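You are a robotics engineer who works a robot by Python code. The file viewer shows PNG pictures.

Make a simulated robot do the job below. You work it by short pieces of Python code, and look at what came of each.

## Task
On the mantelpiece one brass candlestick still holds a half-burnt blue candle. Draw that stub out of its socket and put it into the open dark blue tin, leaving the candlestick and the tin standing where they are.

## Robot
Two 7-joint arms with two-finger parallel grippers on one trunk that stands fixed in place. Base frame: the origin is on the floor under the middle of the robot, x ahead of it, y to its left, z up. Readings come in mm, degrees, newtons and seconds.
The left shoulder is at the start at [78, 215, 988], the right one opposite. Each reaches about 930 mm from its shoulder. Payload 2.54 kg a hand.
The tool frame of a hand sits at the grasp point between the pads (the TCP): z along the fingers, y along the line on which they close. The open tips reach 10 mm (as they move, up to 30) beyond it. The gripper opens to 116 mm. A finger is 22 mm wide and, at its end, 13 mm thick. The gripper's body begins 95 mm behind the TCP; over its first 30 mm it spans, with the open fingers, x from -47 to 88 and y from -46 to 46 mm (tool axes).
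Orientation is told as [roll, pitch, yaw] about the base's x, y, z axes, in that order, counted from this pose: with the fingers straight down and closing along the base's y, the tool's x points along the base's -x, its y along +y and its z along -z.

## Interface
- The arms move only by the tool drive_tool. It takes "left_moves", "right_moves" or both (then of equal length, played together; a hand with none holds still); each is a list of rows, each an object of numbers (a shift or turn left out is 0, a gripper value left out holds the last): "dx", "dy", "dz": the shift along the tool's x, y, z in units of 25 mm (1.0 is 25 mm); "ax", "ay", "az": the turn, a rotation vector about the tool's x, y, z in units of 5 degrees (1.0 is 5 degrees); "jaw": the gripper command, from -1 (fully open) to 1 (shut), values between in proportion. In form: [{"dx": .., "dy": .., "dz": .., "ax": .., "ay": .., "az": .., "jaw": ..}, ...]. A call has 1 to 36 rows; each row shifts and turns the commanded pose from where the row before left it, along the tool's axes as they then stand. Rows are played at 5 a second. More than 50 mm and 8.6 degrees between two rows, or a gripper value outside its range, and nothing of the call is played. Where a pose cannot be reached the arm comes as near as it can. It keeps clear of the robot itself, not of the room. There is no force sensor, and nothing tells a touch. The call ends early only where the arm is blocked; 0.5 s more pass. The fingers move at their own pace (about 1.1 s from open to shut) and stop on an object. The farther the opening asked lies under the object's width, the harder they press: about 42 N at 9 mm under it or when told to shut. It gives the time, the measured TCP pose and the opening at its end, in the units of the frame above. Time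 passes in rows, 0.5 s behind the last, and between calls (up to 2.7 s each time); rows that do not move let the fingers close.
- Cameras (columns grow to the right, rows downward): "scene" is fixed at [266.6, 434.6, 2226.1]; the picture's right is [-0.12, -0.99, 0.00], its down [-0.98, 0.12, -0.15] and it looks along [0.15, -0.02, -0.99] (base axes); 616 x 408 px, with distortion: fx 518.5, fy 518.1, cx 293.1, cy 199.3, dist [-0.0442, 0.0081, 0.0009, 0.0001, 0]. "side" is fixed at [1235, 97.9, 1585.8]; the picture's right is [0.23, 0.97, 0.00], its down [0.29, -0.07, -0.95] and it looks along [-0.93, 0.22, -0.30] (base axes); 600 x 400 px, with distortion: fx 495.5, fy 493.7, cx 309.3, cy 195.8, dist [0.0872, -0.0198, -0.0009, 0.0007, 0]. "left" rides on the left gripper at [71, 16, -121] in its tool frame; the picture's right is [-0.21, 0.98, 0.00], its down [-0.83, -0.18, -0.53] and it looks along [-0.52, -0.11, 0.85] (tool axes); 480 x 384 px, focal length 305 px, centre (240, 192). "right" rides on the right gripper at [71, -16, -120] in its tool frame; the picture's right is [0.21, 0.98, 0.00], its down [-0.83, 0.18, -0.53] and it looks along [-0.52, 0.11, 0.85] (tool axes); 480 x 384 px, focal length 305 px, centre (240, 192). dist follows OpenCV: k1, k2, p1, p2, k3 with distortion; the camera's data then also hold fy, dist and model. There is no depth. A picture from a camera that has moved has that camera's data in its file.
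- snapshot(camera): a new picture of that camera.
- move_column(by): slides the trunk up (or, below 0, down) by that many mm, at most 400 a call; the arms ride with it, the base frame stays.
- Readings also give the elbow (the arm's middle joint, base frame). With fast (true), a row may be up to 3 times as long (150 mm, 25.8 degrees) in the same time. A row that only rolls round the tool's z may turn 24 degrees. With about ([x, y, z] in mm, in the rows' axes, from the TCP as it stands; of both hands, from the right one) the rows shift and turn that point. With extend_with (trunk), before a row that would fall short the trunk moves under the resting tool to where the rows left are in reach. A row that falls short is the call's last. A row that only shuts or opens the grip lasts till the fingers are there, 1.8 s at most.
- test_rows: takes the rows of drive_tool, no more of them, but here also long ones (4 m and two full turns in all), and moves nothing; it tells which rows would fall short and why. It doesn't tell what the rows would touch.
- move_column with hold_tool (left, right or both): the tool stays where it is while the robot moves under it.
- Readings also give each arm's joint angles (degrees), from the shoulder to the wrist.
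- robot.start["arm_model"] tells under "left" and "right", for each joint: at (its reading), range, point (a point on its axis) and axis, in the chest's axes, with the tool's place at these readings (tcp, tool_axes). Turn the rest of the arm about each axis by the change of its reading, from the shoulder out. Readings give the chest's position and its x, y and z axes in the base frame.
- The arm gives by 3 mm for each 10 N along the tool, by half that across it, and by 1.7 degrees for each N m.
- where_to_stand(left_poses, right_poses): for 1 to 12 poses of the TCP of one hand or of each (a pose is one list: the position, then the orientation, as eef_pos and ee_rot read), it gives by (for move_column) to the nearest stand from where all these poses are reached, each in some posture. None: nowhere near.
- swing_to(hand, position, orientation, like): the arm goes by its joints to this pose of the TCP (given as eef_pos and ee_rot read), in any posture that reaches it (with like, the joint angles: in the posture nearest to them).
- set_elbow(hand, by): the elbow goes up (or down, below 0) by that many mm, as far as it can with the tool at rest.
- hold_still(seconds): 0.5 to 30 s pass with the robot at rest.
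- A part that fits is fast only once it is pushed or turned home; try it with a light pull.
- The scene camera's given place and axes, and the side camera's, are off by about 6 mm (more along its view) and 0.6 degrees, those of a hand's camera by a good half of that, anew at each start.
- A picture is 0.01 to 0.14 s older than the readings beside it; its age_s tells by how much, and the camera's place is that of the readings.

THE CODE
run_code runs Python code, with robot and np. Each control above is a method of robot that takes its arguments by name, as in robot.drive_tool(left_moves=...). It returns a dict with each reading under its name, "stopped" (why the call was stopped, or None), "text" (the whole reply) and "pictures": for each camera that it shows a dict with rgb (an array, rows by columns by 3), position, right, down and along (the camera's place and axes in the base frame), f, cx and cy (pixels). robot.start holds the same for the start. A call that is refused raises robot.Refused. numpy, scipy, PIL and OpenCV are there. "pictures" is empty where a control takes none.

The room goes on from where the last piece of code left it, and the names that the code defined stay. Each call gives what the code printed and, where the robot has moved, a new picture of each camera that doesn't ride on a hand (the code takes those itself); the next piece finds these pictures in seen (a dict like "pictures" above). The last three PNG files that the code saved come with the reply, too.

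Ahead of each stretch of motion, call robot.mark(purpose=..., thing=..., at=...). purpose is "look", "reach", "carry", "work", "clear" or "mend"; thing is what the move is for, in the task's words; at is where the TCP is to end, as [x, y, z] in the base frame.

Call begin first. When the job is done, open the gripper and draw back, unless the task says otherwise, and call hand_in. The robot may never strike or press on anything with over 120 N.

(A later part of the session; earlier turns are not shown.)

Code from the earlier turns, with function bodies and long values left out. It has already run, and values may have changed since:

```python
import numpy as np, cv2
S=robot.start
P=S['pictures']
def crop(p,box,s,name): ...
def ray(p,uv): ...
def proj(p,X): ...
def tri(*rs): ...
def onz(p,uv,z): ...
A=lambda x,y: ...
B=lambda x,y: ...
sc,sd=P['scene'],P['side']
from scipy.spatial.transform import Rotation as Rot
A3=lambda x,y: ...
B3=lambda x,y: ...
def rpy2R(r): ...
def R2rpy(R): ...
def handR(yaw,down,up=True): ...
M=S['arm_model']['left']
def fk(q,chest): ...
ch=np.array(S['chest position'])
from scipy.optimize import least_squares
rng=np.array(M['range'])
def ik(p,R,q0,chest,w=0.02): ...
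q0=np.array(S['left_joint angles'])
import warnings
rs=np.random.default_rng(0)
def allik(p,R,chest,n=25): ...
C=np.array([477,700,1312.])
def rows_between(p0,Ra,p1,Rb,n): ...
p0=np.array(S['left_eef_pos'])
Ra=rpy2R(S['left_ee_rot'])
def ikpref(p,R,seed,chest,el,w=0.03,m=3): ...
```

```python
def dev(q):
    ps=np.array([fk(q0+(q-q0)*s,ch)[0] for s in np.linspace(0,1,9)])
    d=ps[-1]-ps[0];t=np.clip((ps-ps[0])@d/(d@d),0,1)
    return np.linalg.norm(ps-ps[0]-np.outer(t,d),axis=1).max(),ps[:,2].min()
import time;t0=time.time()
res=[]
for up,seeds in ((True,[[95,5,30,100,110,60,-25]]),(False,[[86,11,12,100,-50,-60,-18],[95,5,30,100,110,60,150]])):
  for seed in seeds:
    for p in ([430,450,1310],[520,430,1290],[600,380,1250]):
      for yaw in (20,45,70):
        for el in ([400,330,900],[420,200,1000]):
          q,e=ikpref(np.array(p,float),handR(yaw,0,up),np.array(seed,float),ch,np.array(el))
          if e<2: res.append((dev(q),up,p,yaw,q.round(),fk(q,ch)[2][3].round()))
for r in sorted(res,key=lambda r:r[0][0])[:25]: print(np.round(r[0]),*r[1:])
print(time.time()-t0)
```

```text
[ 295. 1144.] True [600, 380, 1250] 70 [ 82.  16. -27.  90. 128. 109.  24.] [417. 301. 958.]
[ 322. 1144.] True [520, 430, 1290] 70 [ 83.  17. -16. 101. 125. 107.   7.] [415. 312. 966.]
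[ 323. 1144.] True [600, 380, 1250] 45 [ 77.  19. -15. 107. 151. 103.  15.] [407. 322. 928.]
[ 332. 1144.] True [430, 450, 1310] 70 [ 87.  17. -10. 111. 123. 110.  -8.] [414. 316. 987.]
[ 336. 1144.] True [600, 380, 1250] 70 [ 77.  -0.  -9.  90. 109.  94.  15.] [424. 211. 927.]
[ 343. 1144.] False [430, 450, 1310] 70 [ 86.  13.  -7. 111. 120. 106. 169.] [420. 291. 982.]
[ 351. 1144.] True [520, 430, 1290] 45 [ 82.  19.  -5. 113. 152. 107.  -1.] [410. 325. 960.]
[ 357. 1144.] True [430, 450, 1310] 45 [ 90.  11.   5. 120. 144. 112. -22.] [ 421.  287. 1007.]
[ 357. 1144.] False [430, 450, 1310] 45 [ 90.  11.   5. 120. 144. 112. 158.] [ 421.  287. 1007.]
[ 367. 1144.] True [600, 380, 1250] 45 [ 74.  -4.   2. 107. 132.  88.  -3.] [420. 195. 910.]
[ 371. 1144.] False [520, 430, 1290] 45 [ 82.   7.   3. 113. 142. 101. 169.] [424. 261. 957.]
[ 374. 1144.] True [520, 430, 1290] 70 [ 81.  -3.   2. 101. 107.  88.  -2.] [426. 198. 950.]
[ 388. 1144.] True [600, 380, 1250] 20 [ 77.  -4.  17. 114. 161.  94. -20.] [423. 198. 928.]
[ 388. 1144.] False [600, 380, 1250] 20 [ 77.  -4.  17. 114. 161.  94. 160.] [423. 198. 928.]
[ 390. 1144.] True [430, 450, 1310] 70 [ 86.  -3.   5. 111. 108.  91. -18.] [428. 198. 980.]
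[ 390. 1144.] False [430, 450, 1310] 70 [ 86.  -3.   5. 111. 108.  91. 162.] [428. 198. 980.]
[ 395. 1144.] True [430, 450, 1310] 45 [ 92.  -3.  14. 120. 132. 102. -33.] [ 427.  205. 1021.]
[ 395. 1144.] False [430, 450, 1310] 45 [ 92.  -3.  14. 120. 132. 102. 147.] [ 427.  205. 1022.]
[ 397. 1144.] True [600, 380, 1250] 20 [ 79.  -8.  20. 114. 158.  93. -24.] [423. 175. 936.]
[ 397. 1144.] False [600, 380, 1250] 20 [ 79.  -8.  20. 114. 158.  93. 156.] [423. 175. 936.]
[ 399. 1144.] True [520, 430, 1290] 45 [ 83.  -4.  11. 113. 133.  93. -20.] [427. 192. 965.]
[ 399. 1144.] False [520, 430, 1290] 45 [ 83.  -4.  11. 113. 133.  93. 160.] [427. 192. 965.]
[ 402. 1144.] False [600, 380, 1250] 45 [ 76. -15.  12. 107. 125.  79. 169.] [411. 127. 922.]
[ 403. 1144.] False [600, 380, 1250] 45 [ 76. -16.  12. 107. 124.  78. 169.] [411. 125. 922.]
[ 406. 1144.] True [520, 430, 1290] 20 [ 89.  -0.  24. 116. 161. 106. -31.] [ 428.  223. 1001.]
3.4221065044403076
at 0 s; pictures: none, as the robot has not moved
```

```python
axs=np.array(M['axis']);axs/=np.linalg.norm(axs,axis=1)[:,None];pts0=np.array(M['point'])
def fkb(Q,chest):
    Q=np.atleast_2d(Q);n=len(Q);R=np.tile(np.eye(3),(n,1,1));t=np.zeros((n,3));P_=[]
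    for i in range(7):
        p=pts0[i];P_.append(R@p+t+chest)
        Ri=Rot.from_rotvec(np.outer(np.radians(Q[:,i]-M['at'][i]),axs[i])).as_matrix()
        t=np.einsum('nij,nj->ni',R,p-Ri@p)+t;R=R@Ri
    return R@np.array(M['tcp'])+t+chest,R@np.array(M['tool_axes']).T,np.stack(P_,1)
from scipy.optimize import minimize
ss=np.linspace(0,1,13)[:,None]
def seg(qa,qb):
    ps,Rs,J=fkb(qa+(qb-qa)*ss,ch)
    d=ps[-1]-ps[0];t=np.clip((ps-ps[0])@d/(d@d+1e-6),0,1)
    dv=np.linalg.norm(ps-ps[0]-np.outer(t,d),axis=1).max()
    L=np.linalg.norm(np.diff(ps,axis=0),axis=1).sum()
    sink=min(ps[0,2],ps[-1,2])-ps[:,2].min()
    return ps,Rs,J,dv,L,sink
def cost(qv,qg):
    c=0
    for qa,qb in ((q0,qv),(qv,qg)):
        ps,Rs,J,dv,L,sink=seg(qa,qb)
        c+=L+1.0*np.linalg.norm(qb-qa)+5*max(0,dv-150)+5*max(0,sink-30)+5*max(0,J[:,3,1].max()-470)
        c+=5*max(0,90-ps[:,1].min())+5*max(0,110-J[:,5,1].min())+5*max(0,ps[:,1].max()-560)+5*max(0,280-ps[:,0].min())+5*max(0,260-J[:,5,0].min())
    return c
best={}
for up,seed in ((True,[85,10,25,105,125,75,-15]),(False,[86,11,12,108,-57,-88,-18])):
    R=handR(65,0,up);qg,e=ik(C-150*R[:,2],R,np.array(seed,float),ch)
    rr=[]
    for k in range(6):
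        s=np.clip((q0+qg)/2+rs.normal(0,25,7),rng[:,0]+6,rng[:,1]-6)
        r=minimize(cost,s,args=(qg,),method='Powell',bounds=list(zip(rng[:,0]+5,rng[:,1]-5)),options=dict(maxfev=1200))
        rr.append((r.fun,r.x))
    f,qv=min(rr,key=lambda r:r[0]);best[up]=(qv,qg)
    print(up,round(f),qv.round(),qg.round())
    for qa,qb in ((q0,qv),(qv,qg)):
        ps,Rs,J,dv,L,sink=seg(qa,qb);print(' dev',round(dv),'L',round(L),'sink',round(sink))
        for i in range(0,13,3): print('   ',ps[i].round(),Rs[i][:,2].round(2),Rs[i][:,0].round(2),'el',J[i,3].round(),'wr',J[i,5].round())
```

```text
True 943 [ 75.  49. -47.  56.  47. 110. -79.] [ 90.   6.  19. 111. 125.  85. -27.]
 dev 81 L 415 sink 8
    [ 467.  216. 1144.] [-0.  0. -1.] [-1. -0.  0.] el [ 242.  418. 1222.] wr [ 467.  215. 1379.]
    [ 441.  152. 1144.] [-0.39 -0.45 -0.8 ] [-0.91  0.09  0.4 ] el [ 295.  430. 1159.] wr [ 534.  259. 1332.]
    [ 434.  164. 1194.] [-0.68 -0.68 -0.28] [-0.63  0.35  0.69] el [ 326.  443. 1086.] wr [ 593.  324. 1260.]
    [ 460.  264. 1237.] [-0.73 -0.6   0.32] [-0.26  0.68  0.68] el [ 332.  456. 1010.] wr [ 632.  405. 1162.]
    [ 491.  431. 1218.] [-0.62 -0.27  0.74] [0.03 0.93 0.37] el [314. 470. 939.] wr [ 637.  495. 1045.]
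 dev 49 L 222 sink 0
    [ 491.  431. 1218.] [-0.62 -0.27  0.74] [0.03 0.93 0.37] el [314. 470. 939.] wr [ 637.  495. 1045.]
    [ 432.  469. 1299.] [-0.76  0.37  0.53] [0.54 0.82 0.21] el [358. 424. 950.] wr [ 611.  382. 1174.]
    [ 404.  524. 1320.] [-0.5   0.84  0.19] [0.82 0.4  0.41] el [391. 372. 966.] wr [ 522.  325. 1277.]
    [ 408.  557. 1317.] [-0.01  1.   -0.03] [0.6  0.03 0.8 ] el [414. 316. 984.] wr [ 411.  323. 1325.]
    [ 414.  564. 1312.] [0.42 0.91 0.  ] [-0. -0.  1.] el [ 426.  256. 1004.] wr [ 314.  351. 1312.]
False 1481 [ 26.  45.  25.  91. -13.  82. -80.] [ 88.  11.  15. 111. -51. -90. -24.]
 dev 125 L 453 sink 30
    [ 467.  216. 1144.] [-0.  0. -1.] [-1. -0.  0.] el [ 242.  418. 1222.] wr [ 467.  215. 1379.]
    [ 455.  108. 1110.] [-0.25 -0.47 -0.85] [-0.97  0.17  0.19] el [ 327.  426. 1116.] wr [ 514.  217. 1309.]
    [ 441.  112. 1138.] [-0.44 -0.81 -0.38] [-0.87  0.29  0.41] el [348. 439. 984.] wr [ 546.  303. 1226.]
    [ 448.  227. 1157.] [-0.36 -0.91  0.2 ] [-0.72  0.41  0.56] el [302. 454. 861.] wr [ 533.  441. 1111.]
    [ 419.  396. 1140.] [-0.07 -0.8   0.6 ] [-0.6   0.51  0.62] el [200. 470. 779.] wr [435. 583. 998.]
 dev 114 L 461 sink 0
    [ 419.  396. 1140.] [-0.07 -0.8   0.6 ] [-0.6   0.51  0.62] el [200. 470. 779.] wr [435. 583. 998.]
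    [ 494.  444. 1284.] [ 0.19 -0.35  0.92] [-0.55  0.74  0.4 ] el [275. 431. 793.] wr [ 449.  527. 1069.]
    [ 496.  532. 1373.] [0.25 0.27 0.93] [-0.49  0.87 -0.12] el [344. 387. 837.] wr [ 437.  468. 1154.]
    [ 454.  592. 1374.] [0.26 0.78 0.57] [-0.29  0.63 -0.72] el [396. 340. 907.] wr [ 392.  409. 1240.]
    [ 414.  564. 1312.] [ 0.42  0.91 -0.  ] [ 0. -0. -1.] el [421. 289. 994.] wr [ 314.  351. 1312.]
at 0 s; pictures: none, as the robot has not moved
```

```python
lf=P['left']
print('vine tip',tri(ray(sc,A3(735,503)),ray(lf,(376,89))))
print('vine side',tri(ray(sc,A3(762,372)),ray(lf,(341,138))))
print('leaf',tri(ray(sc,A3(497,386)),ray(sd,B3(750,992))))
def cost(qv,qg):
    c=0
    for qa,qb in ((q0,qv),(qv,qg)):
        ps,Rs,J,dv,L,sink=seg(qa,qb)
        Lw=np.linalg.norm(np.diff(J[:,5],axis=0),axis=1).sum()
        c+=L+0.7*Lw+1.0*np.linalg.norm(qb-qa)+5*max(0,dv-150)+5*max(0,sink-30)+5*max(0,J[:,3,1].max()-450)
        c+=5*max(0,130-ps[:,1].min())+5*max(0,J[:,5,1].max()-355)+5*max(0,130-J[:,5,1].min())+5*max(0,ps[:,1].max()-565)+5*max(0,330-ps[:,0].min())+5*max(0,280-J[:,5,0].min())
    return c
for yaw in (65,75):
    R=handR(yaw,0,True);qg,e=ik(C-150*R[:,2],R,np.array([85,10,25,105,125,75,-15.]),ch)
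    rr=[]
    for k in range(6):
        s=np.clip((q0+qg)/2+rs.normal(0,25,7),rng[:,0]+6,rng[:,1]-6)
        r=minimize(cost,s,args=(qg,),method='Nelder-Mead',bounds=list(zip(rng[:,0]+5,rng[:,1]-5)),options=dict(maxfev=1500,adaptive=True))
        rr.append((r.fun,r.x))
    print([round(r[0]) for r in rr])
    f,qv=min(rr,key=lambda r:r[0]);best[yaw]=(qv,qg)
    print(yaw,round(f),qv.round(),qg.round())
    for qa,qb in ((q0,qv),(qv,qg)):
        ps,Rs,J,dv,L,sink=seg(qa,qb);print(' dev',round(dv),'L',round(L),'sink',round(sink))
        for i in range(0,13,3): print('   ',ps[i].round(),Rs[i][:,2].round(2),Rs[i][:,0].round(2),'el',J[i,3].round(),'wr',J[i,5].round())
```

```text
vine tip (array([688.4, 559.8, 383.8]), [1.7, 1.7])
vine side (array([923.9, 517.5, 152.1]), [0.8, 0.8])
leaf (array([ 622.6,  663.8, 1124.6]), [11.0, 11.0])
[1490, 1555, 1768, 1682, 1550, 2255]
65 1490 [  95.   45.  -55.   72.   58.  110. -104.] [ 90.   6.  19. 111. 125.  85. -27.]
 dev 149 L 456 sink 4
    [ 467.  216. 1144.] [-0.  0. -1.] [-1. -0.  0.] el [ 242.  418. 1222.] wr [ 467.  215. 1379.]
    [ 409.  138. 1156.] [-0.4  -0.39 -0.83] [-0.92  0.23  0.33] el [ 283.  425. 1179.] wr [ 503.  230. 1352.]
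    [ 361.  133. 1226.] [-0.75 -0.53 -0.39] [-0.66  0.56  0.5 ] el [ 313.  433. 1130.] wr [ 537.  259. 1318.]
    [ 353.  212. 1305.] [-0.92 -0.38  0.13] [-0.3   0.86  0.43] el [ 331.  441. 1076.] wr [ 569.  301. 1276.]
    [ 388.  356. 1337.] [-0.87  0.    0.49] [0.06 0.99 0.1 ] el [ 336.  450. 1020.] wr [ 593.  355. 1223.]
 dev 84 L 288 sink 0
    [ 388.  356. 1337.] [-0.87  0.    0.49] [0.06 0.99 0.1 ] el [ 336.  450. 1020.] wr [ 593.  355. 1223.]
    [ 347.  412. 1382.] [-0.76  0.54  0.35] [0.62 0.76 0.17] el [ 370.  406. 1021.] wr [ 525.  284. 1298.]
    [ 346.  480. 1383.] [-0.4   0.9   0.17] [0.84 0.29 0.45] el [ 396.  359. 1019.] wr [ 440.  268. 1344.]
    [ 376.  533. 1356.] [0.05 1.   0.03] [ 0.57 -0.05  0.82] el [ 415.  309. 1013.] wr [ 364.  299. 1350.]
    [ 414.  564. 1312.] [0.42 0.91 0.  ] [-0. -0.  1.] el [ 426.  256. 1004.] wr [ 314.  351. 1312.]
[1593, 1401, 1423, 1433, 1806, 1401]
75 1401 [ 95.  45. -51.  74.  53. 110. -74.] [ 86.   5.  15. 104. 113.  81. -15.]
 dev 150 L 457 sink 3
    [ 467.  216. 1144.] [-0.  0. -1.] [-1. -0.  0.] el [ 242.  418. 1222.] wr [ 467.  215. 1379.]
    [ 407.  137. 1157.] [-0.38 -0.38 -0.84] [-0.92  0.12  0.36] el [ 283.  425. 1180.] wr [ 496.  226. 1356.]
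    [ 352.  131. 1226.] [-0.74 -0.52 -0.44] [-0.65  0.38  0.66] el [ 313.  432. 1131.] wr [ 525.  253. 1328.]
    [ 334.  208. 1304.] [-0.93 -0.37  0.05] [-0.22  0.65  0.73] el [ 331.  441. 1078.] wr [ 552.  296. 1293.]
    [ 357.  350. 1341.] [-0.92 -0.01  0.4 ] [0.23 0.8  0.56] el [ 336.  450. 1023.] wr [ 573.  352. 1248.]
 dev 80 L 294 sink 0
    [ 357.  350. 1341.] [-0.92 -0.01  0.4 ] [0.23 0.8  0.56] el [ 336.  450. 1023.] wr [ 573.  352. 1248.]
    [ 331.  400. 1381.] [-0.81  0.47  0.34] [0.57 0.57 0.58] el [ 371.  405. 1019.] wr [ 522.  289. 1301.]
    [ 341.  466. 1384.] [-0.51  0.83  0.22] [0.66 0.22 0.72] el [ 398.  356. 1010.] wr [ 462.  270. 1334.]
    [ 383.  521. 1359.] [-0.11  0.99  0.09] [ 0.43 -0.03  0.9 ] el [417. 304. 998.] wr [ 410.  289. 1339.]
    [ 438.  555. 1312.] [0.26 0.97 0.  ] [-0. -0.  1.] el [427. 250. 984.] wr [ 377.  328. 1312.]
at 0 s; pictures: none, as the robot has not moved
```

```python
YAW=75
Rg=handR(YAW,0,True)
pre=C-130*Rg[:,2]
qg,e=ik(pre,Rg,np.array([86,5,15,104,113,81,-15.]),ch)
qv=best[75][0]
N=14
def full(x): return np.vstack([q0,x.reshape(-1,7),qg])
init=np.array([ (q0+(qv-q0)*s*2 if s<.5 else qv+(qg-qv)*(2*s-1)) for s in np.linspace(0,1,N+1)])[1:-1]
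def resid(x):
    Q=full(x);ps,Rs,J=fkb(Q,ch)
    dR=Rot.from_matrix(np.einsum('nji,njk->nik',Rs[:-1],Rs[1:])).as_rotvec(degrees=True)
    h=lambda v:np.maximum(0,v)
    return np.r_[np.diff(ps,axis=0).ravel()/50,dR.ravel()/8.6,np.diff(Q,axis=0).ravel()/25,np.diff(J[:,5],axis=0).ravel()/90,
        np.diff(ps,2,axis=0).ravel()/40,
        h(J[:,5,1]-365)/10,h(130-ps[:,1])/10,h(330-ps[:,0])/10,h(ps[:,1]-580)/5,h(1130-ps[:,2])/10,h(J[:,3,1]-460)/10]
lo=np.tile(rng[:,0]+6,N-1);hi=np.tile(rng[:,1]-4,N-1)
r=least_squares(resid,np.clip(init.ravel(),lo+.01,hi-.01),bounds=(lo,hi),max_nfev=60)
Q=full(r.x);ps,Rs,J=fkb(Q,ch)
for i in range(N+1): print(Q[i].round(),ps[i].round(),Rs[i][:,2].round(2),'el',J[i,3].round(),'wr',J[i,5].round())
from scipy.interpolate import CubicSpline
cs=CubicSpline(np.linspace(0,1,N+1),Q)
def rows_from(poses,pa,Ra):
    rows=[]
    for p,R in poses:
        d=Ra.T@(p-pa)/25;a=Rot.from_matrix(Ra.T@R).as_rotvec(degrees=True)/5
        rows.append(dict(dx=float(d[0]),dy=float(d[1]),dz=float(d[2]),ax=float(a[0]),ay=float(a[1]),az=float(a[2])))
        pa,Ra=p,R
    return rows
def stats(rows): return max(25*np.hypot(np.hypot(r['dx'],r['dy']),r['dz']) for r in rows),max(5*np.linalg.norm([r['ax'],r['ay'],r['az']]) for r in rows)
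n=30
pp,RR,_=fkb(cs(np.linspace(0,1,n+1)),ch)
rows=rows_from(list(zip(pp[1:],RR[1:])),p0,rpy2R(S['left_ee_rot']))
print(stats(rows))
T=np.array([385,641,1140.])
ext=rows_from([(C,Rg),(C+[0,0,40],Rg),(T+[0,0,120],Rg),(T,Rg)],pp[-1],RR[-1])
print(robot.test_rows(left_moves=rows+ext)['text'])
```

```text
[ 146.   38. -108.   81.  -49.  115. -135.] [ 467.  216. 1144.] [-0.  0. -1.] el [ 242.  418. 1222.] wr [ 467.  215. 1379.]
[ 145.   41. -107.   84.  -34.  111. -126.] [ 430.  177. 1134.] [-0.16 -0.21 -0.96] el [ 241.  432. 1210.] wr [ 467.  227. 1360.]
[ 136.   44.  -97.   86.  -24.  111. -115.] [ 394.  148. 1136.] [-0.36 -0.36 -0.86] el [ 265.  444. 1177.] wr [ 479.  233. 1337.]
[ 124.   45.  -84.   87.  -14.  111. -103.] [ 364.  131. 1149.] [-0.56 -0.45 -0.69] el [ 295.  449. 1134.] wr [ 495.  238. 1311.]
[110.  43. -68.  87.  -6. 111. -89.] [ 341.  129. 1171.] [-0.74 -0.47 -0.49] el [ 328.  442. 1084.] wr [ 515.  239. 1285.]
[ 96.  38. -52.  86.   1. 111. -74.] [ 330.  141. 1198.] [-0.88 -0.4  -0.26] el [ 362.  417. 1031.] wr [ 536.  235. 1260.]
[ 86.  29. -36.  84.   7. 111. -58.] [ 328.  169. 1225.] [-0.97 -0.24 -0.07] el [391. 374. 981.] wr [ 555.  226. 1241.]
[ 81.  20. -25.  83.  15. 111. -42.] [ 328.  213. 1246.] [-1.   -0.01  0.04] el [409. 326. 953.] wr [ 563.  215. 1236.]
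[ 80.  14. -18.  83.  27. 111. -29.] [ 330.  266. 1261.] [-0.97  0.25  0.06] el [418. 293. 948.] wr [ 557.  206. 1247.]
[ 81.  11. -15.  84.  40. 110. -20.] [ 338.  322. 1270.] [-0.87  0.5   0.03] el [421. 278. 953.] wr [ 541.  204. 1263.]
[ 82.   9. -11.  87.  54. 106. -13.] [ 352.  377. 1279.] [-0.7   0.71  0.  ] el [423. 267. 956.] wr [ 517.  210. 1279.]
[ 82.   8.  -6.  92.  68. 100.  -9.] [ 371.  431. 1287.] [-0.49  0.87 -0.02] el [425. 261. 959.] wr [ 486.  227. 1292.]
[83.  7. -0. 96. 82. 93. -7.] [ 393.  482. 1295.] [-0.25  0.97 -0.03] el [425. 258. 963.] wr [ 452.  254. 1303.]
[ 84.   6.   7. 100.  98.  86.  -9.] [ 418.  529. 1304.] [ 0.01  1.   -0.03] el [426. 258. 971.] wr [ 416.  294. 1310.]
[ 87.   6.  16. 102. 115.  79. -14.] [ 443.  574. 1312.] [ 0.26  0.97 -0.  ] el [426. 260. 986.] wr [ 383.  347. 1312.]
(np.float64(27.235777085830836), np.float64(7.43496955977662))
every row is in reach
at 0 s; pictures: scene, side
```

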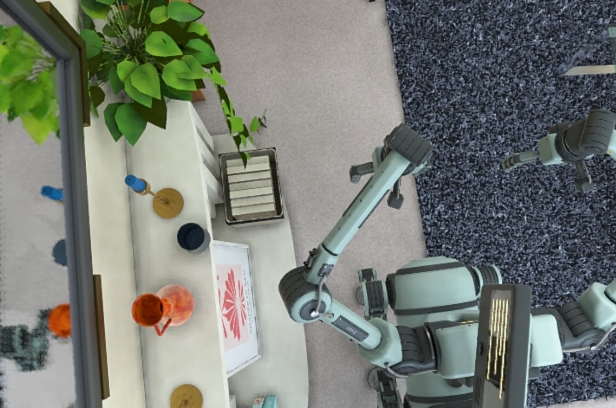

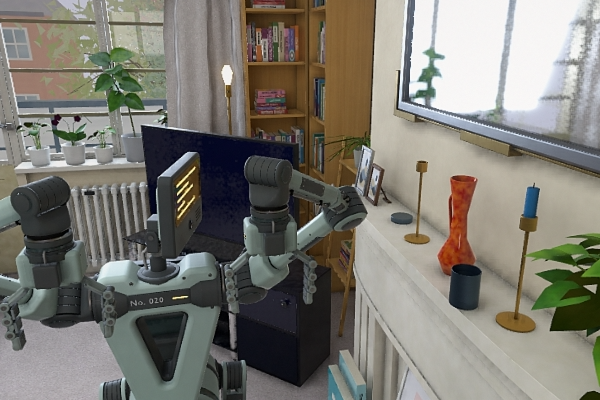

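```python
jw=lambda w:float(1-2*w/116)
for i,r_ in enumerate(rows): r_['jaw']=float(-1+(jw(50)+1)*min(1,(i+1)/12))
robot.mark(purpose='reach',thing='blue candle stub',at=[float(v) for v in pp[-1]])
st=robot.drive_tool(left_moves=rows)
print(st['text'])
def snap(c):
    r=robot.snapshot(camera=c); return r['pictures'][c]
L1=snap('left')
crop(L1,(0,0,480,384),2,'c.png')
```

```text
time_s: 6.5
left_eef_pos: [441.8, 572.7, 1311.3]
left_ee_rot: [10.1, 89.9, -94.8]
left_width: 49.6
left_joint angles: [87.3, 3.3, 18.7, 102.6, 112.7, 76.2, -15.7]
left_elbow: [427.5, 242.2, 994.2]
right_eef_pos: [456.0, -119.0, 1124.5]
right_ee_rot: [-0.1, -0.1, 0.0]
right_width: 115.9
right_joint angles: [135.4, 31.2, -91.2, 84.4, -51.1, 114.3, -118.5]
right_elbow: [296.3, -380.5, 1206.9]
left joints allow a turn about the tool's z of: [190.0, -190.0]
trunk travel left (down, up): [-225.0, 64.0]
chest position: [48.2, 0.5, 986.7]
chest axes: [[1.0, 0.0, -0.0001], [0.0, 1.0, 0.0002], [0.0001, -0.0002, 1.0]]
at 6 s; pictures: scene, side, c.png
```

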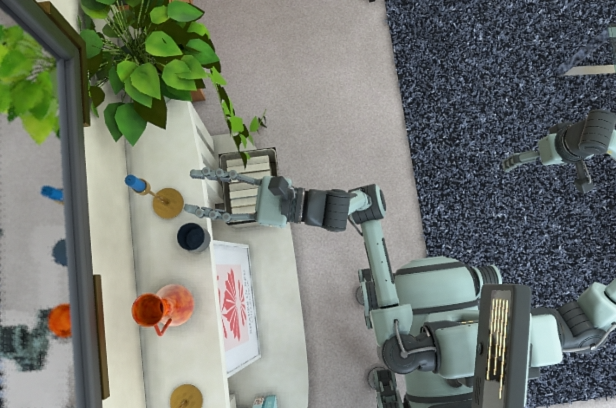

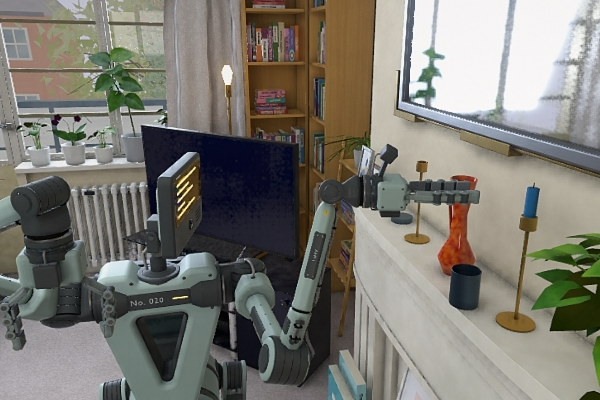

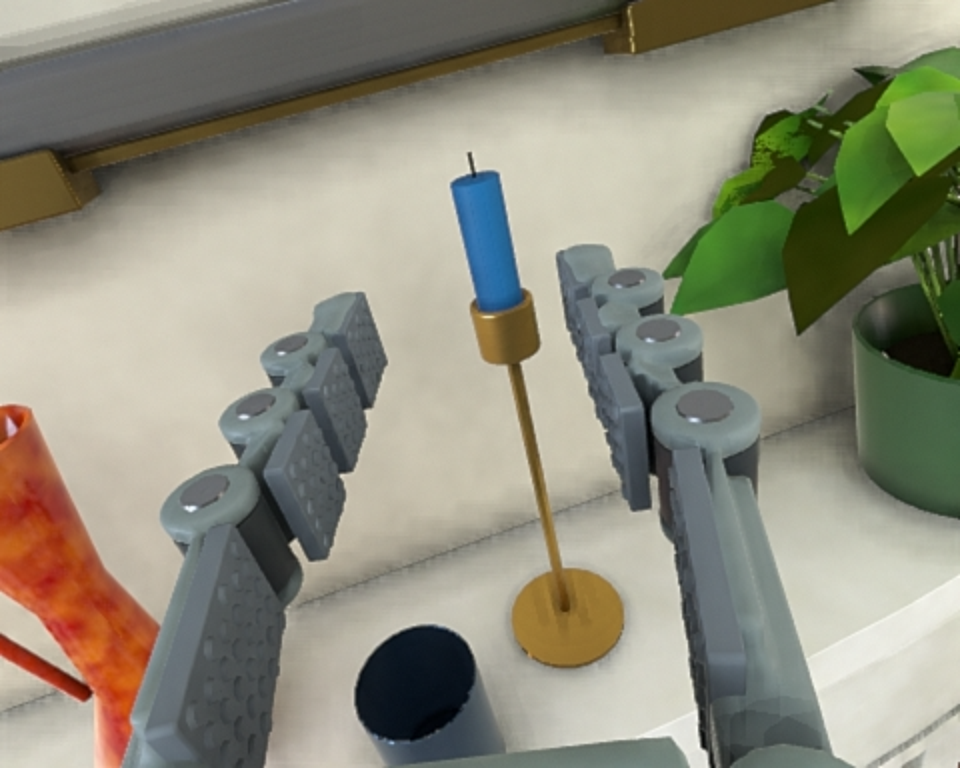

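```python
def pose(s): return np.array(s['left_eef_pos']),rpy2R(s['left_ee_rot'])
p1,R1=pose(st);print(R1.round(3))
crop(L1,(140,60,340,240),5,'a.png')
crop(seen['scene'],(110,150,290,260),6,'b.png')
crop(seen['side'],(400,160,560,260),6,'c.png')
H=lambda x,y:((x+.5)/2-.5,(y+.5)/2-.5)
for n_,a,b,h in [('candle top',(182,241),(681,170),(475,179)),('stick base',(409,378),(575,968),(568,615)),('tin top',(545,579),(279,659),(416,683)),('socket top',(243,276),(658,338),(501,303))]:
    print(n_,tri(ray(sc,A(*a)),ray(sd,B(*b)),ray(L1,H(*h))),tri(ray(sd,B(*b)),ray(L1,H(*h))),tri(ray(sc,A(*a)),ray(L1,H(*h))))
```

```text
[[ 0.     0.966  0.257]
 [ 0.002 -0.257  0.966]
 [ 1.     0.    -0.002]]
candle top (array([ 476.5,  700.7, 1322.4]), [1.1, 0.9, 0.9]) (array([ 476.1,  699.9, 1322.3]), [0.7, 0.7]) (array([ 477.1,  701.9, 1321.2]), [0.5, 0.5])
stick base (array([ 476. ,  699.7, 1045.8]), [1.3, 1.8, 2.6]) (array([ 474.9,  700.3, 1044.9]), [2.1, 2.1]) (array([ 476.5,  700.7, 1041.4]), [1.6, 1.6])
tin top (array([ 384.8,  640.1, 1121. ]), [1.2, 1.4, 2.4]) (array([ 384.1,  639.9, 1120.7]), [1.8, 1.8]) (array([ 384.6,  640.9, 1117.5]), [1.5, 1.5])
socket top (array([ 476.1,  699.7, 1267.5]), [0.5, 1.4, 1.4]) (array([ 475.7,  700.3, 1267.2]), [1.3, 1.3]) (array([ 476.3,  699.8, 1266.1]), [0.6, 0.6])
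at 6 s; pictures: a.png, b.png, c.png
```

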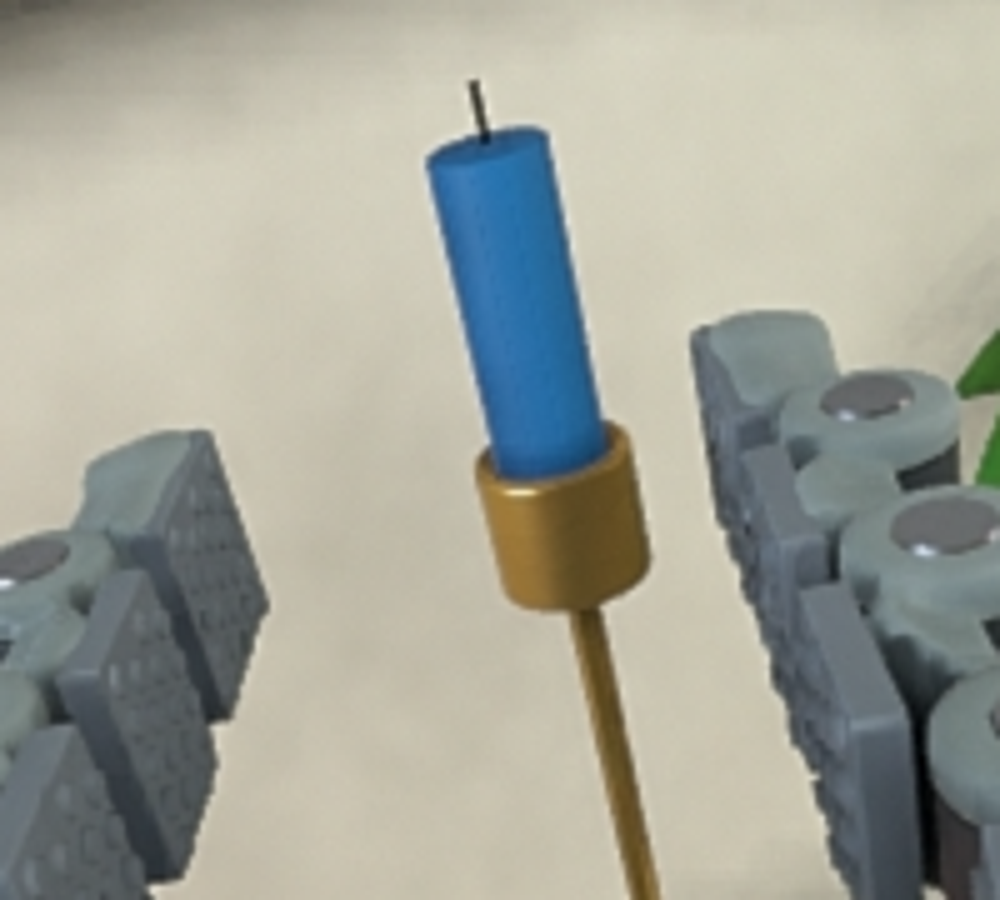

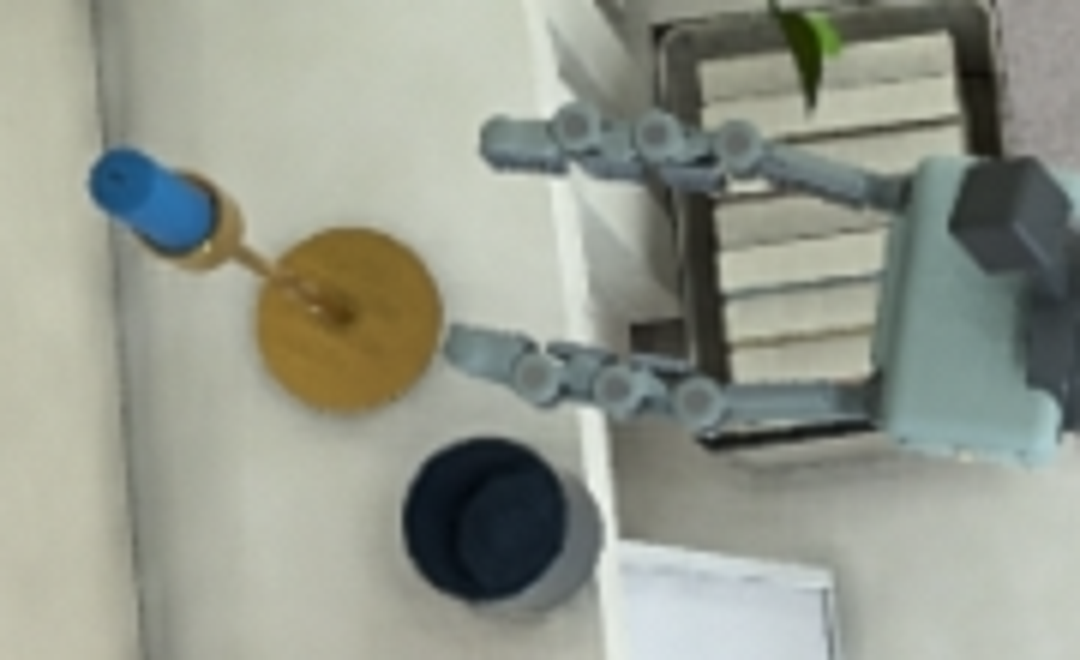

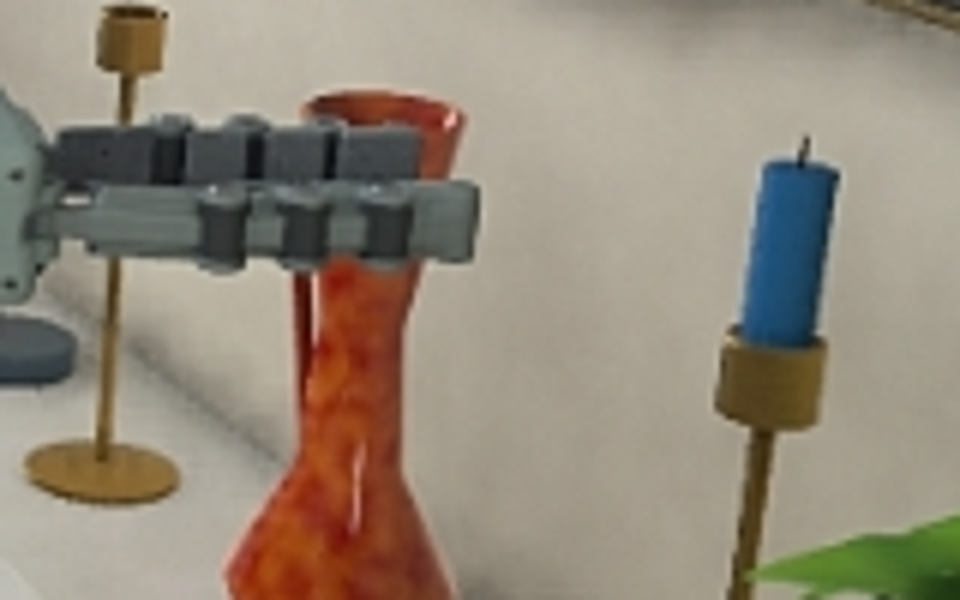

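```python
H5=lambda x,y:(140+(x+.5)/5-.5,60+(y+.5)/5-.5)
def on_tool_plane(p,uv,pR,ax,val):
    o,d=ray(p,uv);o=pR[1].T@(o-pR[0]);d=pR[1].T@d
    return (o+d*(val-o[ax])/d[ax]).round(1)
for nm,uv in [('tip top',(209,432)),('tip bottom',(269,605)),('root top',(163,540)),('root bot',(229,718)),('mid top far',(143,571)),('mid top near',(98,672)),('mid bot far',(217,758)),('mid bot near',(182,878))]:
    print('L',nm,on_tool_plane(L1,H5(*uv),(p1,R1),1,-24.8))
for nm,uv in [('tip top',(691,331)),('tip bottom',(718,515)),('root top',(738,425))]:
    print('R',nm,on_tool_plane(L1,H5(*uv),(p1,R1),1,24.8))
S6=lambda x,y:(110+(x+.5)/6-.5,150+(y+.5)/6-.5)
D6=lambda x,y:(400+(x+.5)/6-.5,160+(y+.5)/6-.5)
X,e=tri(ray(sc,S6(450,325)),ray(sd,D6(419,128)));print('far finger tip top inner',R1.T@(X-p1),e)
X,e=tri(ray(sc,S6(481,140)),ray(sd,D6(478,188)));print('near finger tip top',R1.T@(X-p1),e)
for nm,a,b in [('j1far',(538,381),(322,122)),('j1near',(577,124),(389,192))]:
    X,e=tri(ray(sc,S6(*a)),ray(sd,D6(*b)));print(nm,(R1.T@(X-p1)).round(1),e)
Ct=np.array([476.5,700.5,1322.4])
print('candle top in tool',R1.T@(Ct-p1))
for uv in [(428,162),(549,135),(487,146)]: print(on_tool_plane(L1,H5(*uv),(p1,R1),2,132.3))
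for uv in [(494,462),(607,440),(476,470),(630,440)]: print(on_tool_plane(L1,H5(*uv),(p1,R1),2,132.3))
```

```text
L tip top [ 17.8 -24.8  15.9]
L tip bottom [ -1.9 -24.8  15.8]
L root top [ 18.3 -24.8  -7.3]
L root bot [  0.2 -24.8  -7.7]
L mid top far [ 19.2 -24.8 -14.2]
L mid top near [ 19.6 -24.8 -29.7]
L mid bot far [  0.4 -24.8 -14.2]
L mid bot near [  0.9 -24.8 -30.4]
R tip top [-2.9 24.8 69.7]
R tip bottom [-33.6  24.8  76.3]
R root top [ 9.4 24.8 11.7]
far finger tip top inner [ 16.45605572 -28.93474685  27.45448332] [0.6, 0.6]
near finger tip top [13.64093181 27.44166912 28.69738272] [0.2, 0.2]
j1far [ 14.6 -41.3   0.2] [0.0, 0.0]
j1near [14.8 35.7  0.8] [0.5, 0.5]
candle top in tool [ 11.32732155   0.67511118 132.40610262]
[ 10.4  -9.5 132.3]
[ 10.4  10.6 132.3]
[ 10.8   0.4 132.3]
[-43.8 -10.6 132.3]
[-44.   10.2 132.3]
[-44.6 -14.1 132.3]
[-44.8  14.2 132.3]
at 6 s; pictures: none, as the robot has not moved
```

```python
for nm,uv,x in [('L tip top',(209,432),11),('L tip bottom',(269,605),-11),('L root top',(163,540),11),('L root bot',(229,718),-11),('L mid top far',(143,571),11),('L mid top near',(98,672),11),('L mid bot far',(217,758),-11),('L mid bot near',(182,878),-11),('R tip top',(691,331),11),('R tip bot',(718,515),-11),('R root top',(738,425),11),('R mid far',(742,452),11),('R mid near',(780,545),11)]:
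    print(nm,on_tool_plane(L1,H5(*uv),(p1,R1),0,x))
```

```text
L tip top [ 11.  -30.   33.5]
L tip bottom [-11.  -29.9  33. ]
L root top [ 11.  -30.4   8.5]
L root bot [-11.  -31.2  10.2]
L mid top far [ 11.  -31.2   2.7]
L mid top near [ 11.  -31.6 -14.3]
L mid bot far [-11.  -31.3   3.2]
L mid bot near [-11.  -31.7 -15. ]
R tip top [11.  23.  33.6]
R tip bot [-11.   22.7  33.6]
R root top [11.  24.6  8.3]
R mid far [11.  24.1  2.6]
R mid near [ 11.   24.7 -15. ]
at 6 s; pictures: none, as the robot has not moved
```

```python
def smooth(n): 
    s=np.linspace(0,1,n+1); return s*s*(3-2*s)
def line(d,n,jaw=None):
    w=np.diff(smooth(n));rows=[]
    for k in w:
        r_=dict(dx=float(d[0]*k/25),dy=float(d[1]*k/25),dz=float(d[2]*k/25))
        if jaw is not None: r_['jaw']=jaw
        rows.append(r_)
    return rows
d=np.array([5.5,3.3,115.0])
robot.mark(purpose='reach',thing='blue candle stub',at=[float(v) for v in p1+R1@d])
st2=robot.drive_tool(left_moves=line(d,9))
print(st2['text'])
L2=snap('left');sc2=snap('scene');sd2=snap('side')
crop(L2,(140,60,360,280),4,'a.png')
crop(sc2,(100,150,220,230),8,'b.png')
crop(sd2,(460,160,580,260),8,'c.png')
```

```text
time_s: 8.8
left_eef_pos: [476.5, 683.5, 1316.2]
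left_ee_rot: [-33.2, 89.9, -138.1]
left_width: 49.6
left_joint angles: [91.3, 12.9, 26.3, 86.6, 119.0, 65.7, -11.0]
left_elbow: [416.2, 302.7, 1011.5]
right_eef_pos: [455.9, -118.9, 1124.6]
right_ee_rot: [-0.1, -0.1, 0.0]
right_width: 115.9
right_joint angles: [135.4, 31.2, -91.2, 84.4, -51.1, 114.3, -118.5]
right_elbow: [296.3, -380.5, 1206.9]
left joints allow a turn about the tool's z of: [190.0, -190.0]
trunk travel left (down, up): [-225.0, 64.0]
chest position: [48.1, 0.6, 986.7]
chest axes: [[1.0, 0.0, 0.0001], [0.0, 1.0, 0.0001], [-0.0001, -0.0001, 1.0]]
at 9 s; pictures: scene, side, a.png, b.png, c.png
```

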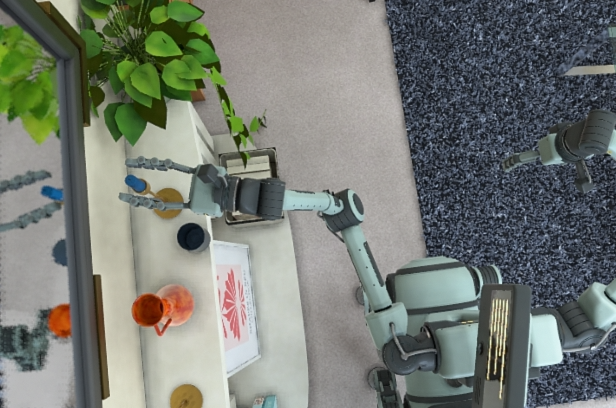

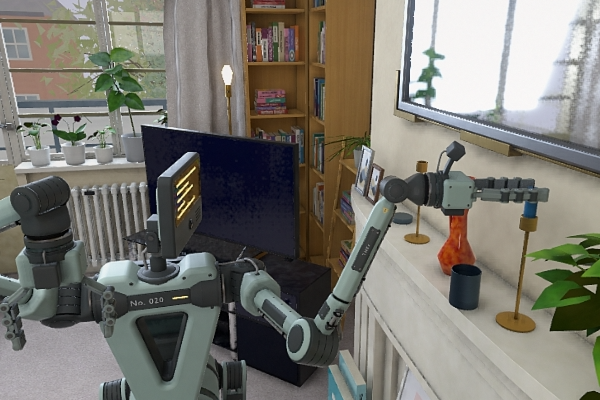

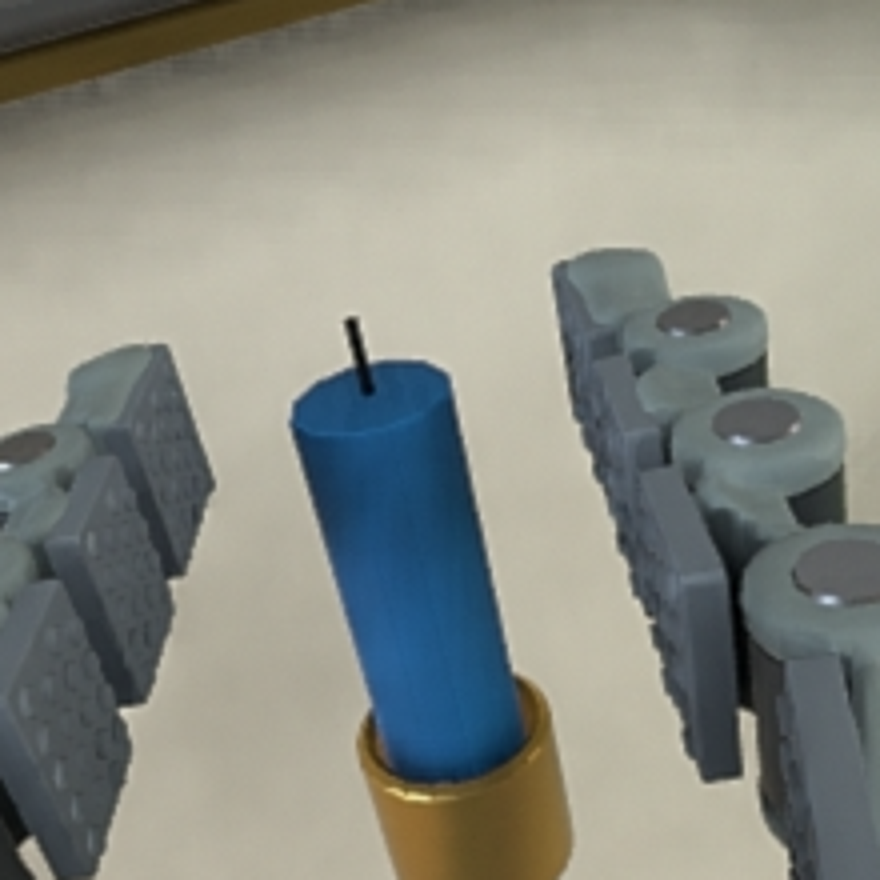

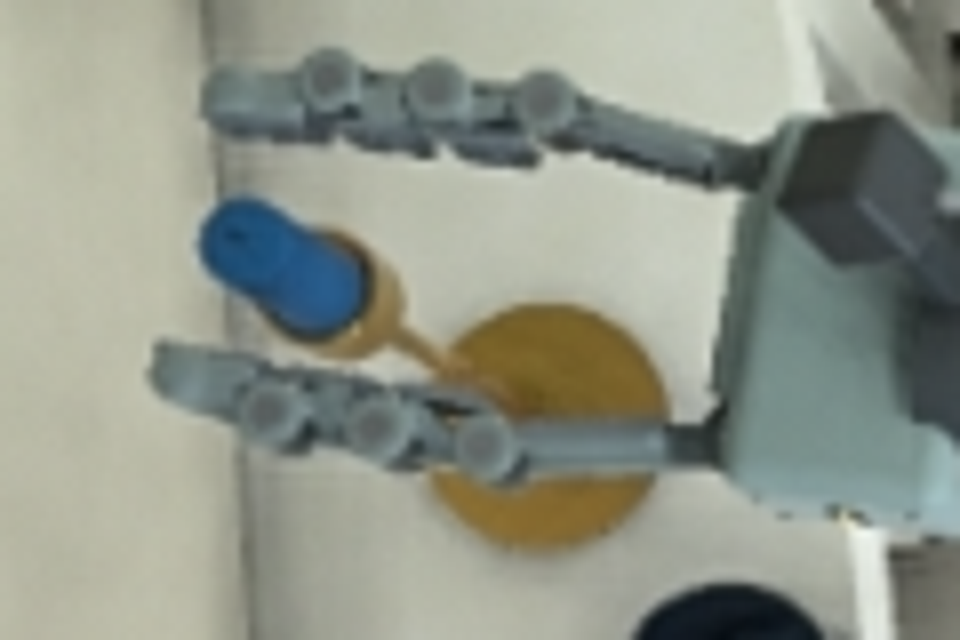

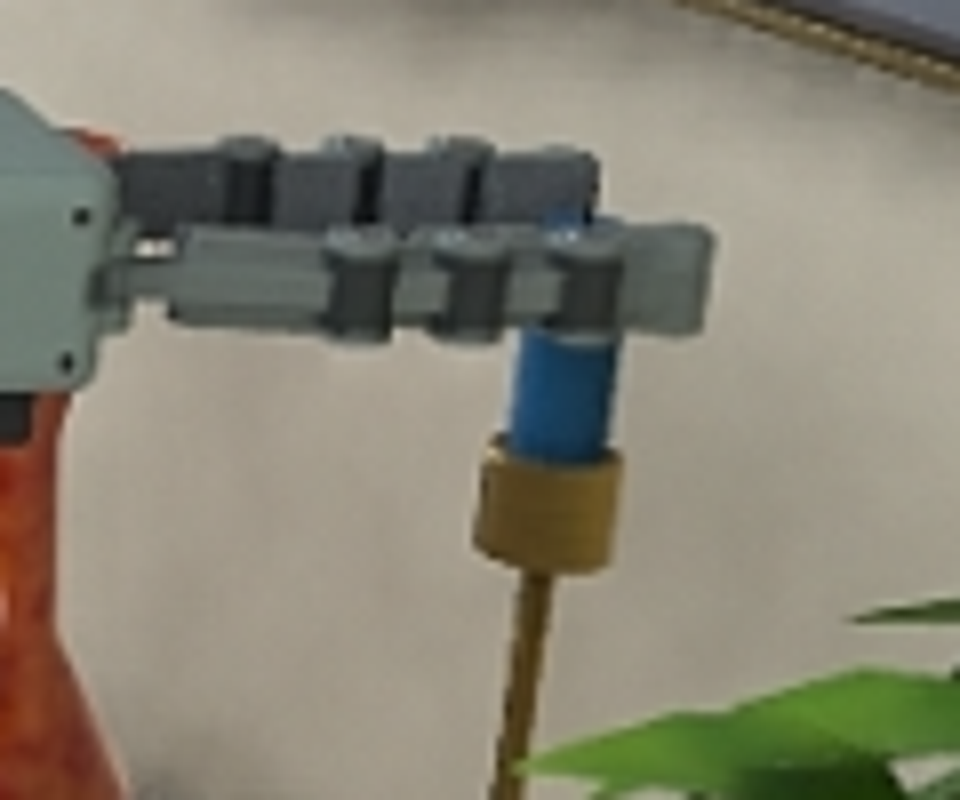

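```python
p2,R2=pose(st2)
H4=lambda x,y:(140+(x+.5)/4-.5,60+(y+.5)/4-.5)
X,e=tri(ray(L2,H4(371,397)),ray(L1,H5(487,146)));print('hand-only',X,e,(R2.T@(X-p2)).round(1))
X,e=tri(ray(L2,H4(371,397)),ray(sc,A(182,241)),ray(sd,B(681,170)));print(X,e,(R2.T@(X-p2)).round(1))
for z in (15,18,21,24): print(z,on_tool_plane(L2,H4(371,397),(p2,R2),2,z),on_tool_plane(L2,H4(291,420),(p2,R2),2,z),on_tool_plane(L2,H4(451,380),(p2,R2),2,z))
```

```text
hand-only [ 478.3  707.1 1320.1] [0.7, 0.7] [ 3.9 -4.3 23.3]
[ 477.3  700.3 1323.2] [0.8, 1.0, 0.9] [ 7.  -3.6 16.4]
15 [ 7.6 -2.5 15. ] [  6.6 -12.9  15. ] [ 7.7  7.4 15. ]
18 [ 6.1 -2.9 18. ] [  5.2 -13.5  18. ] [ 6.3  7.3 18. ]
21 [ 4.7 -3.3 21. ] [  3.8 -14.2  21. ] [ 4.9  7.1 21. ]
24 [ 3.3 -3.7 24. ] [  2.3 -14.8  24. ] [ 3.4  6.9 24. ]
at 9 s; pictures: none, as the robot has not moved
```

```python
robot.mark(purpose='reach',thing='blue candle stub',at=[float(v) for v in p2])
st3=robot.drive_tool(left_moves=[dict(jaw=jw(w)) for w in (36,26,19,13,13)])
print(st3['text'])
L3=snap('left');sd3=snap('side');sc3=snap('scene')
crop(L3,(120,60,400,384),3,'a.png')
crop(sc3,(100,150,220,230),8,'b.png')
crop(sd3,(460,160,580,350),6,'c.png')
```

```text
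time_s: 10.9
left_eef_pos: [476.7, 683.6, 1316.0]
left_ee_rot: [-33.2, 89.9, -138.2]
left_width: 20.5
left_joint angles: [91.3, 12.9, 26.3, 86.6, 119.0, 65.6, -11.0]
left_elbow: [416.2, 302.7, 1011.5]
right_eef_pos: [455.9, -118.8, 1124.5]
right_ee_rot: [-0.1, -0.1, 0.0]
right_width: 115.9
right_joint angles: [135.4, 31.2, -91.2, 84.4, -51.1, 114.3, -118.5]
right_elbow: [296.3, -380.5, 1206.9]
left joints allow a turn about the tool's z of: [190.0, -190.0]
trunk travel left (down, up): [-225.0, 64.0]
chest position: [48.1, 0.6, 986.7]
chest axes: [[1.0, 0.0, 0.0], [0.0, 1.0, 0.0], [0.0, 0.0, 1.0]]
at 11 s; pictures: scene, side, a.png, b.png, c.png
```

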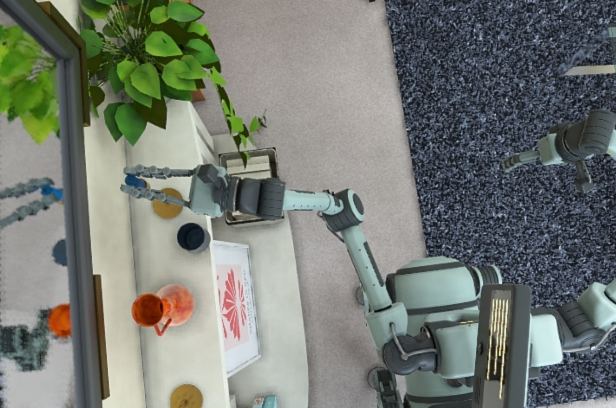

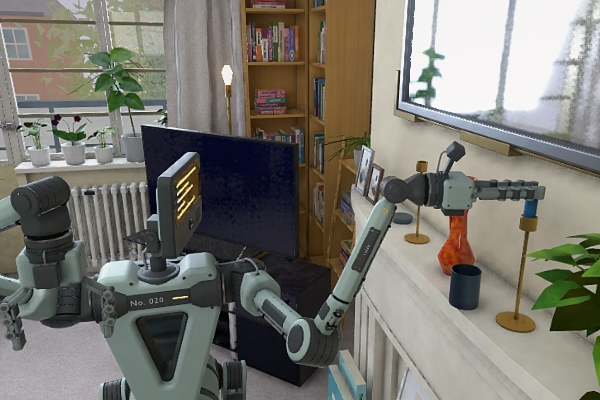

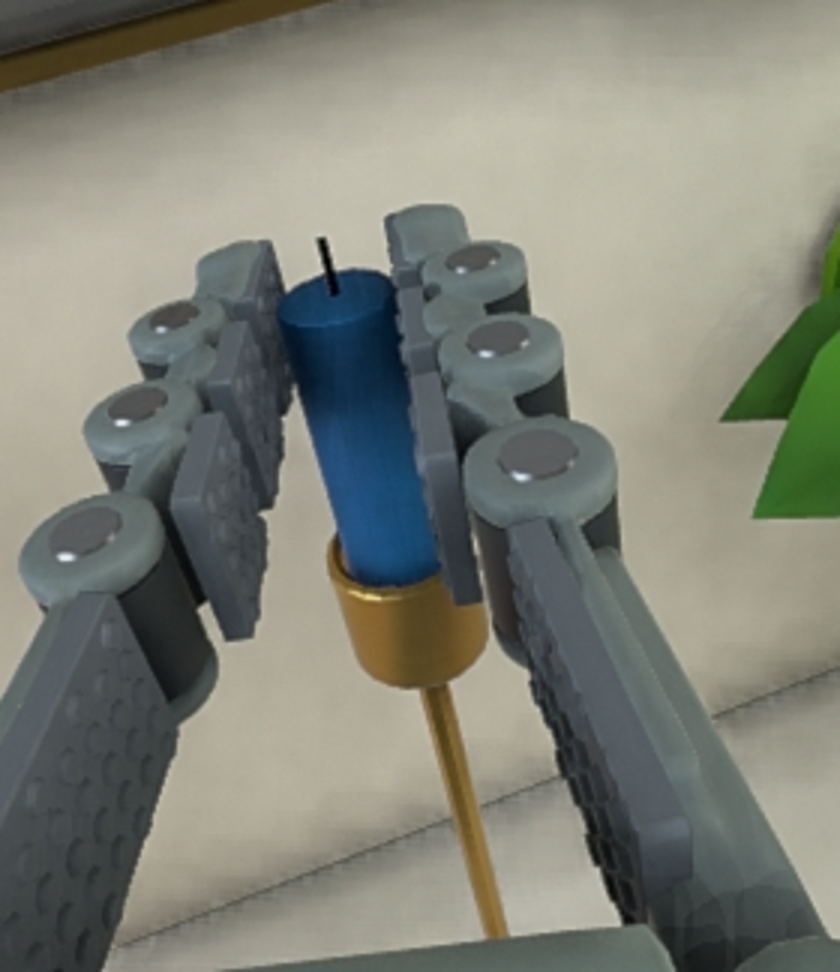

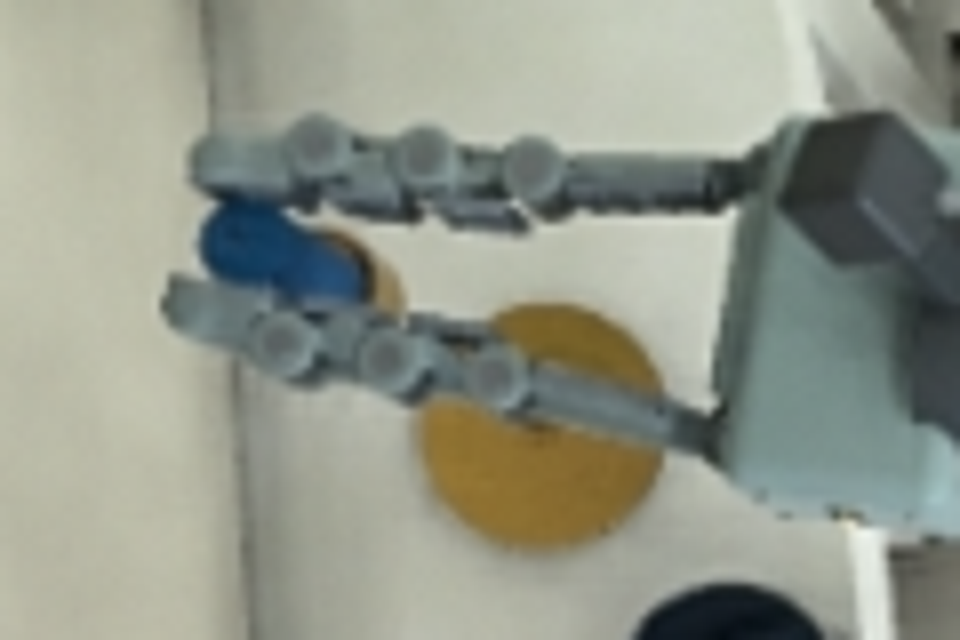

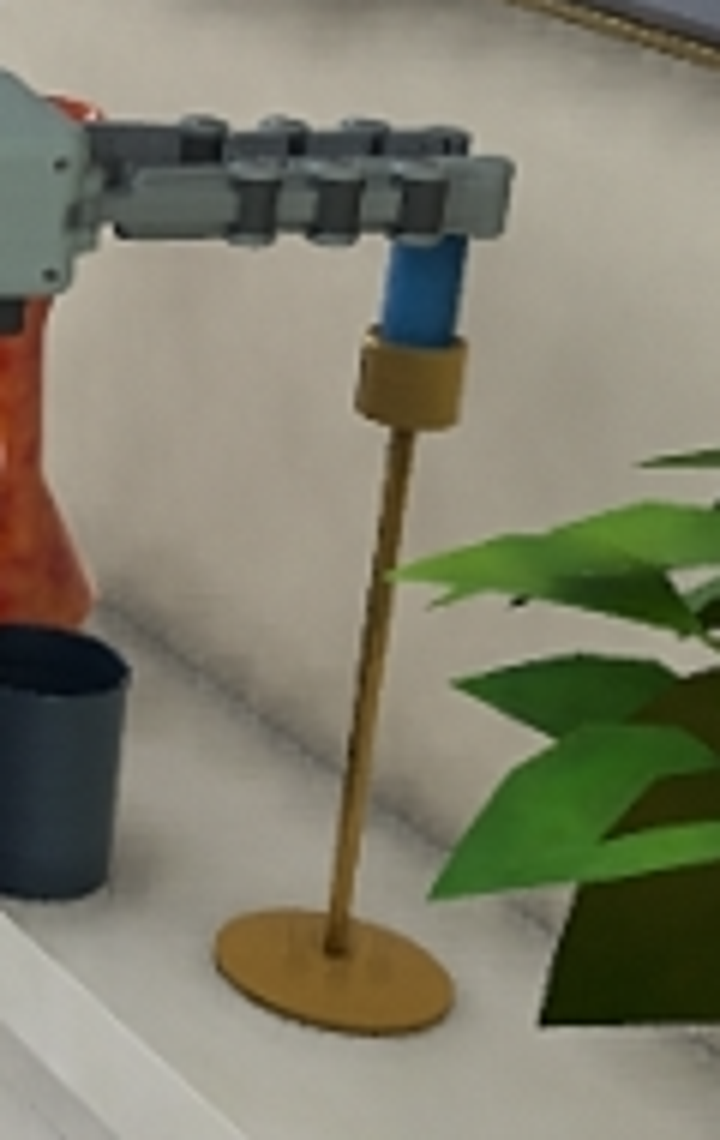

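```python
p3,R3=pose(st3)
robot.mark(purpose='work',thing='blue candle stub',at=[float(v) for v in p3+[0,0,10]])
st4=robot.drive_tool(left_moves=line(R3.T@np.array([0,0,10.]),4))
print(st4['text'])
L4=snap('left');sd4=snap('side')
crop(L4,(120,60,400,384),3,'a.png')
crop(sd4,(460,160,580,350),6,'c.png')
```

```text
time_s: 12.4
left_eef_pos: [476.7, 683.6, 1326.3]
left_ee_rot: [-23.2, 89.9, -128.2]
left_width: 20.5
left_joint angles: [92.8, 13.1, 25.8, 85.0, 118.4, 65.8, -10.7]
left_elbow: [417.3, 304.3, 1023.1]
right_eef_pos: [455.9, -118.8, 1124.5]
right_ee_rot: [-0.1, -0.1, 0.0]
right_width: 115.9
right_joint angles: [135.4, 31.2, -91.2, 84.4, -51.1, 114.3, -118.5]
right_elbow: [296.3, -380.5, 1206.9]
left joints allow a turn about the tool's z of: [190.0, -190.0]
trunk travel left (down, up): [-225.0, 64.0]
chest position: [48.1, 0.6, 986.7]
chest axes: [[1.0, 0.0, 0.0], [0.0, 1.0, 0.0], [0.0, 0.0, 1.0]]
at 12 s; pictures: scene, side, a.png, c.png
```

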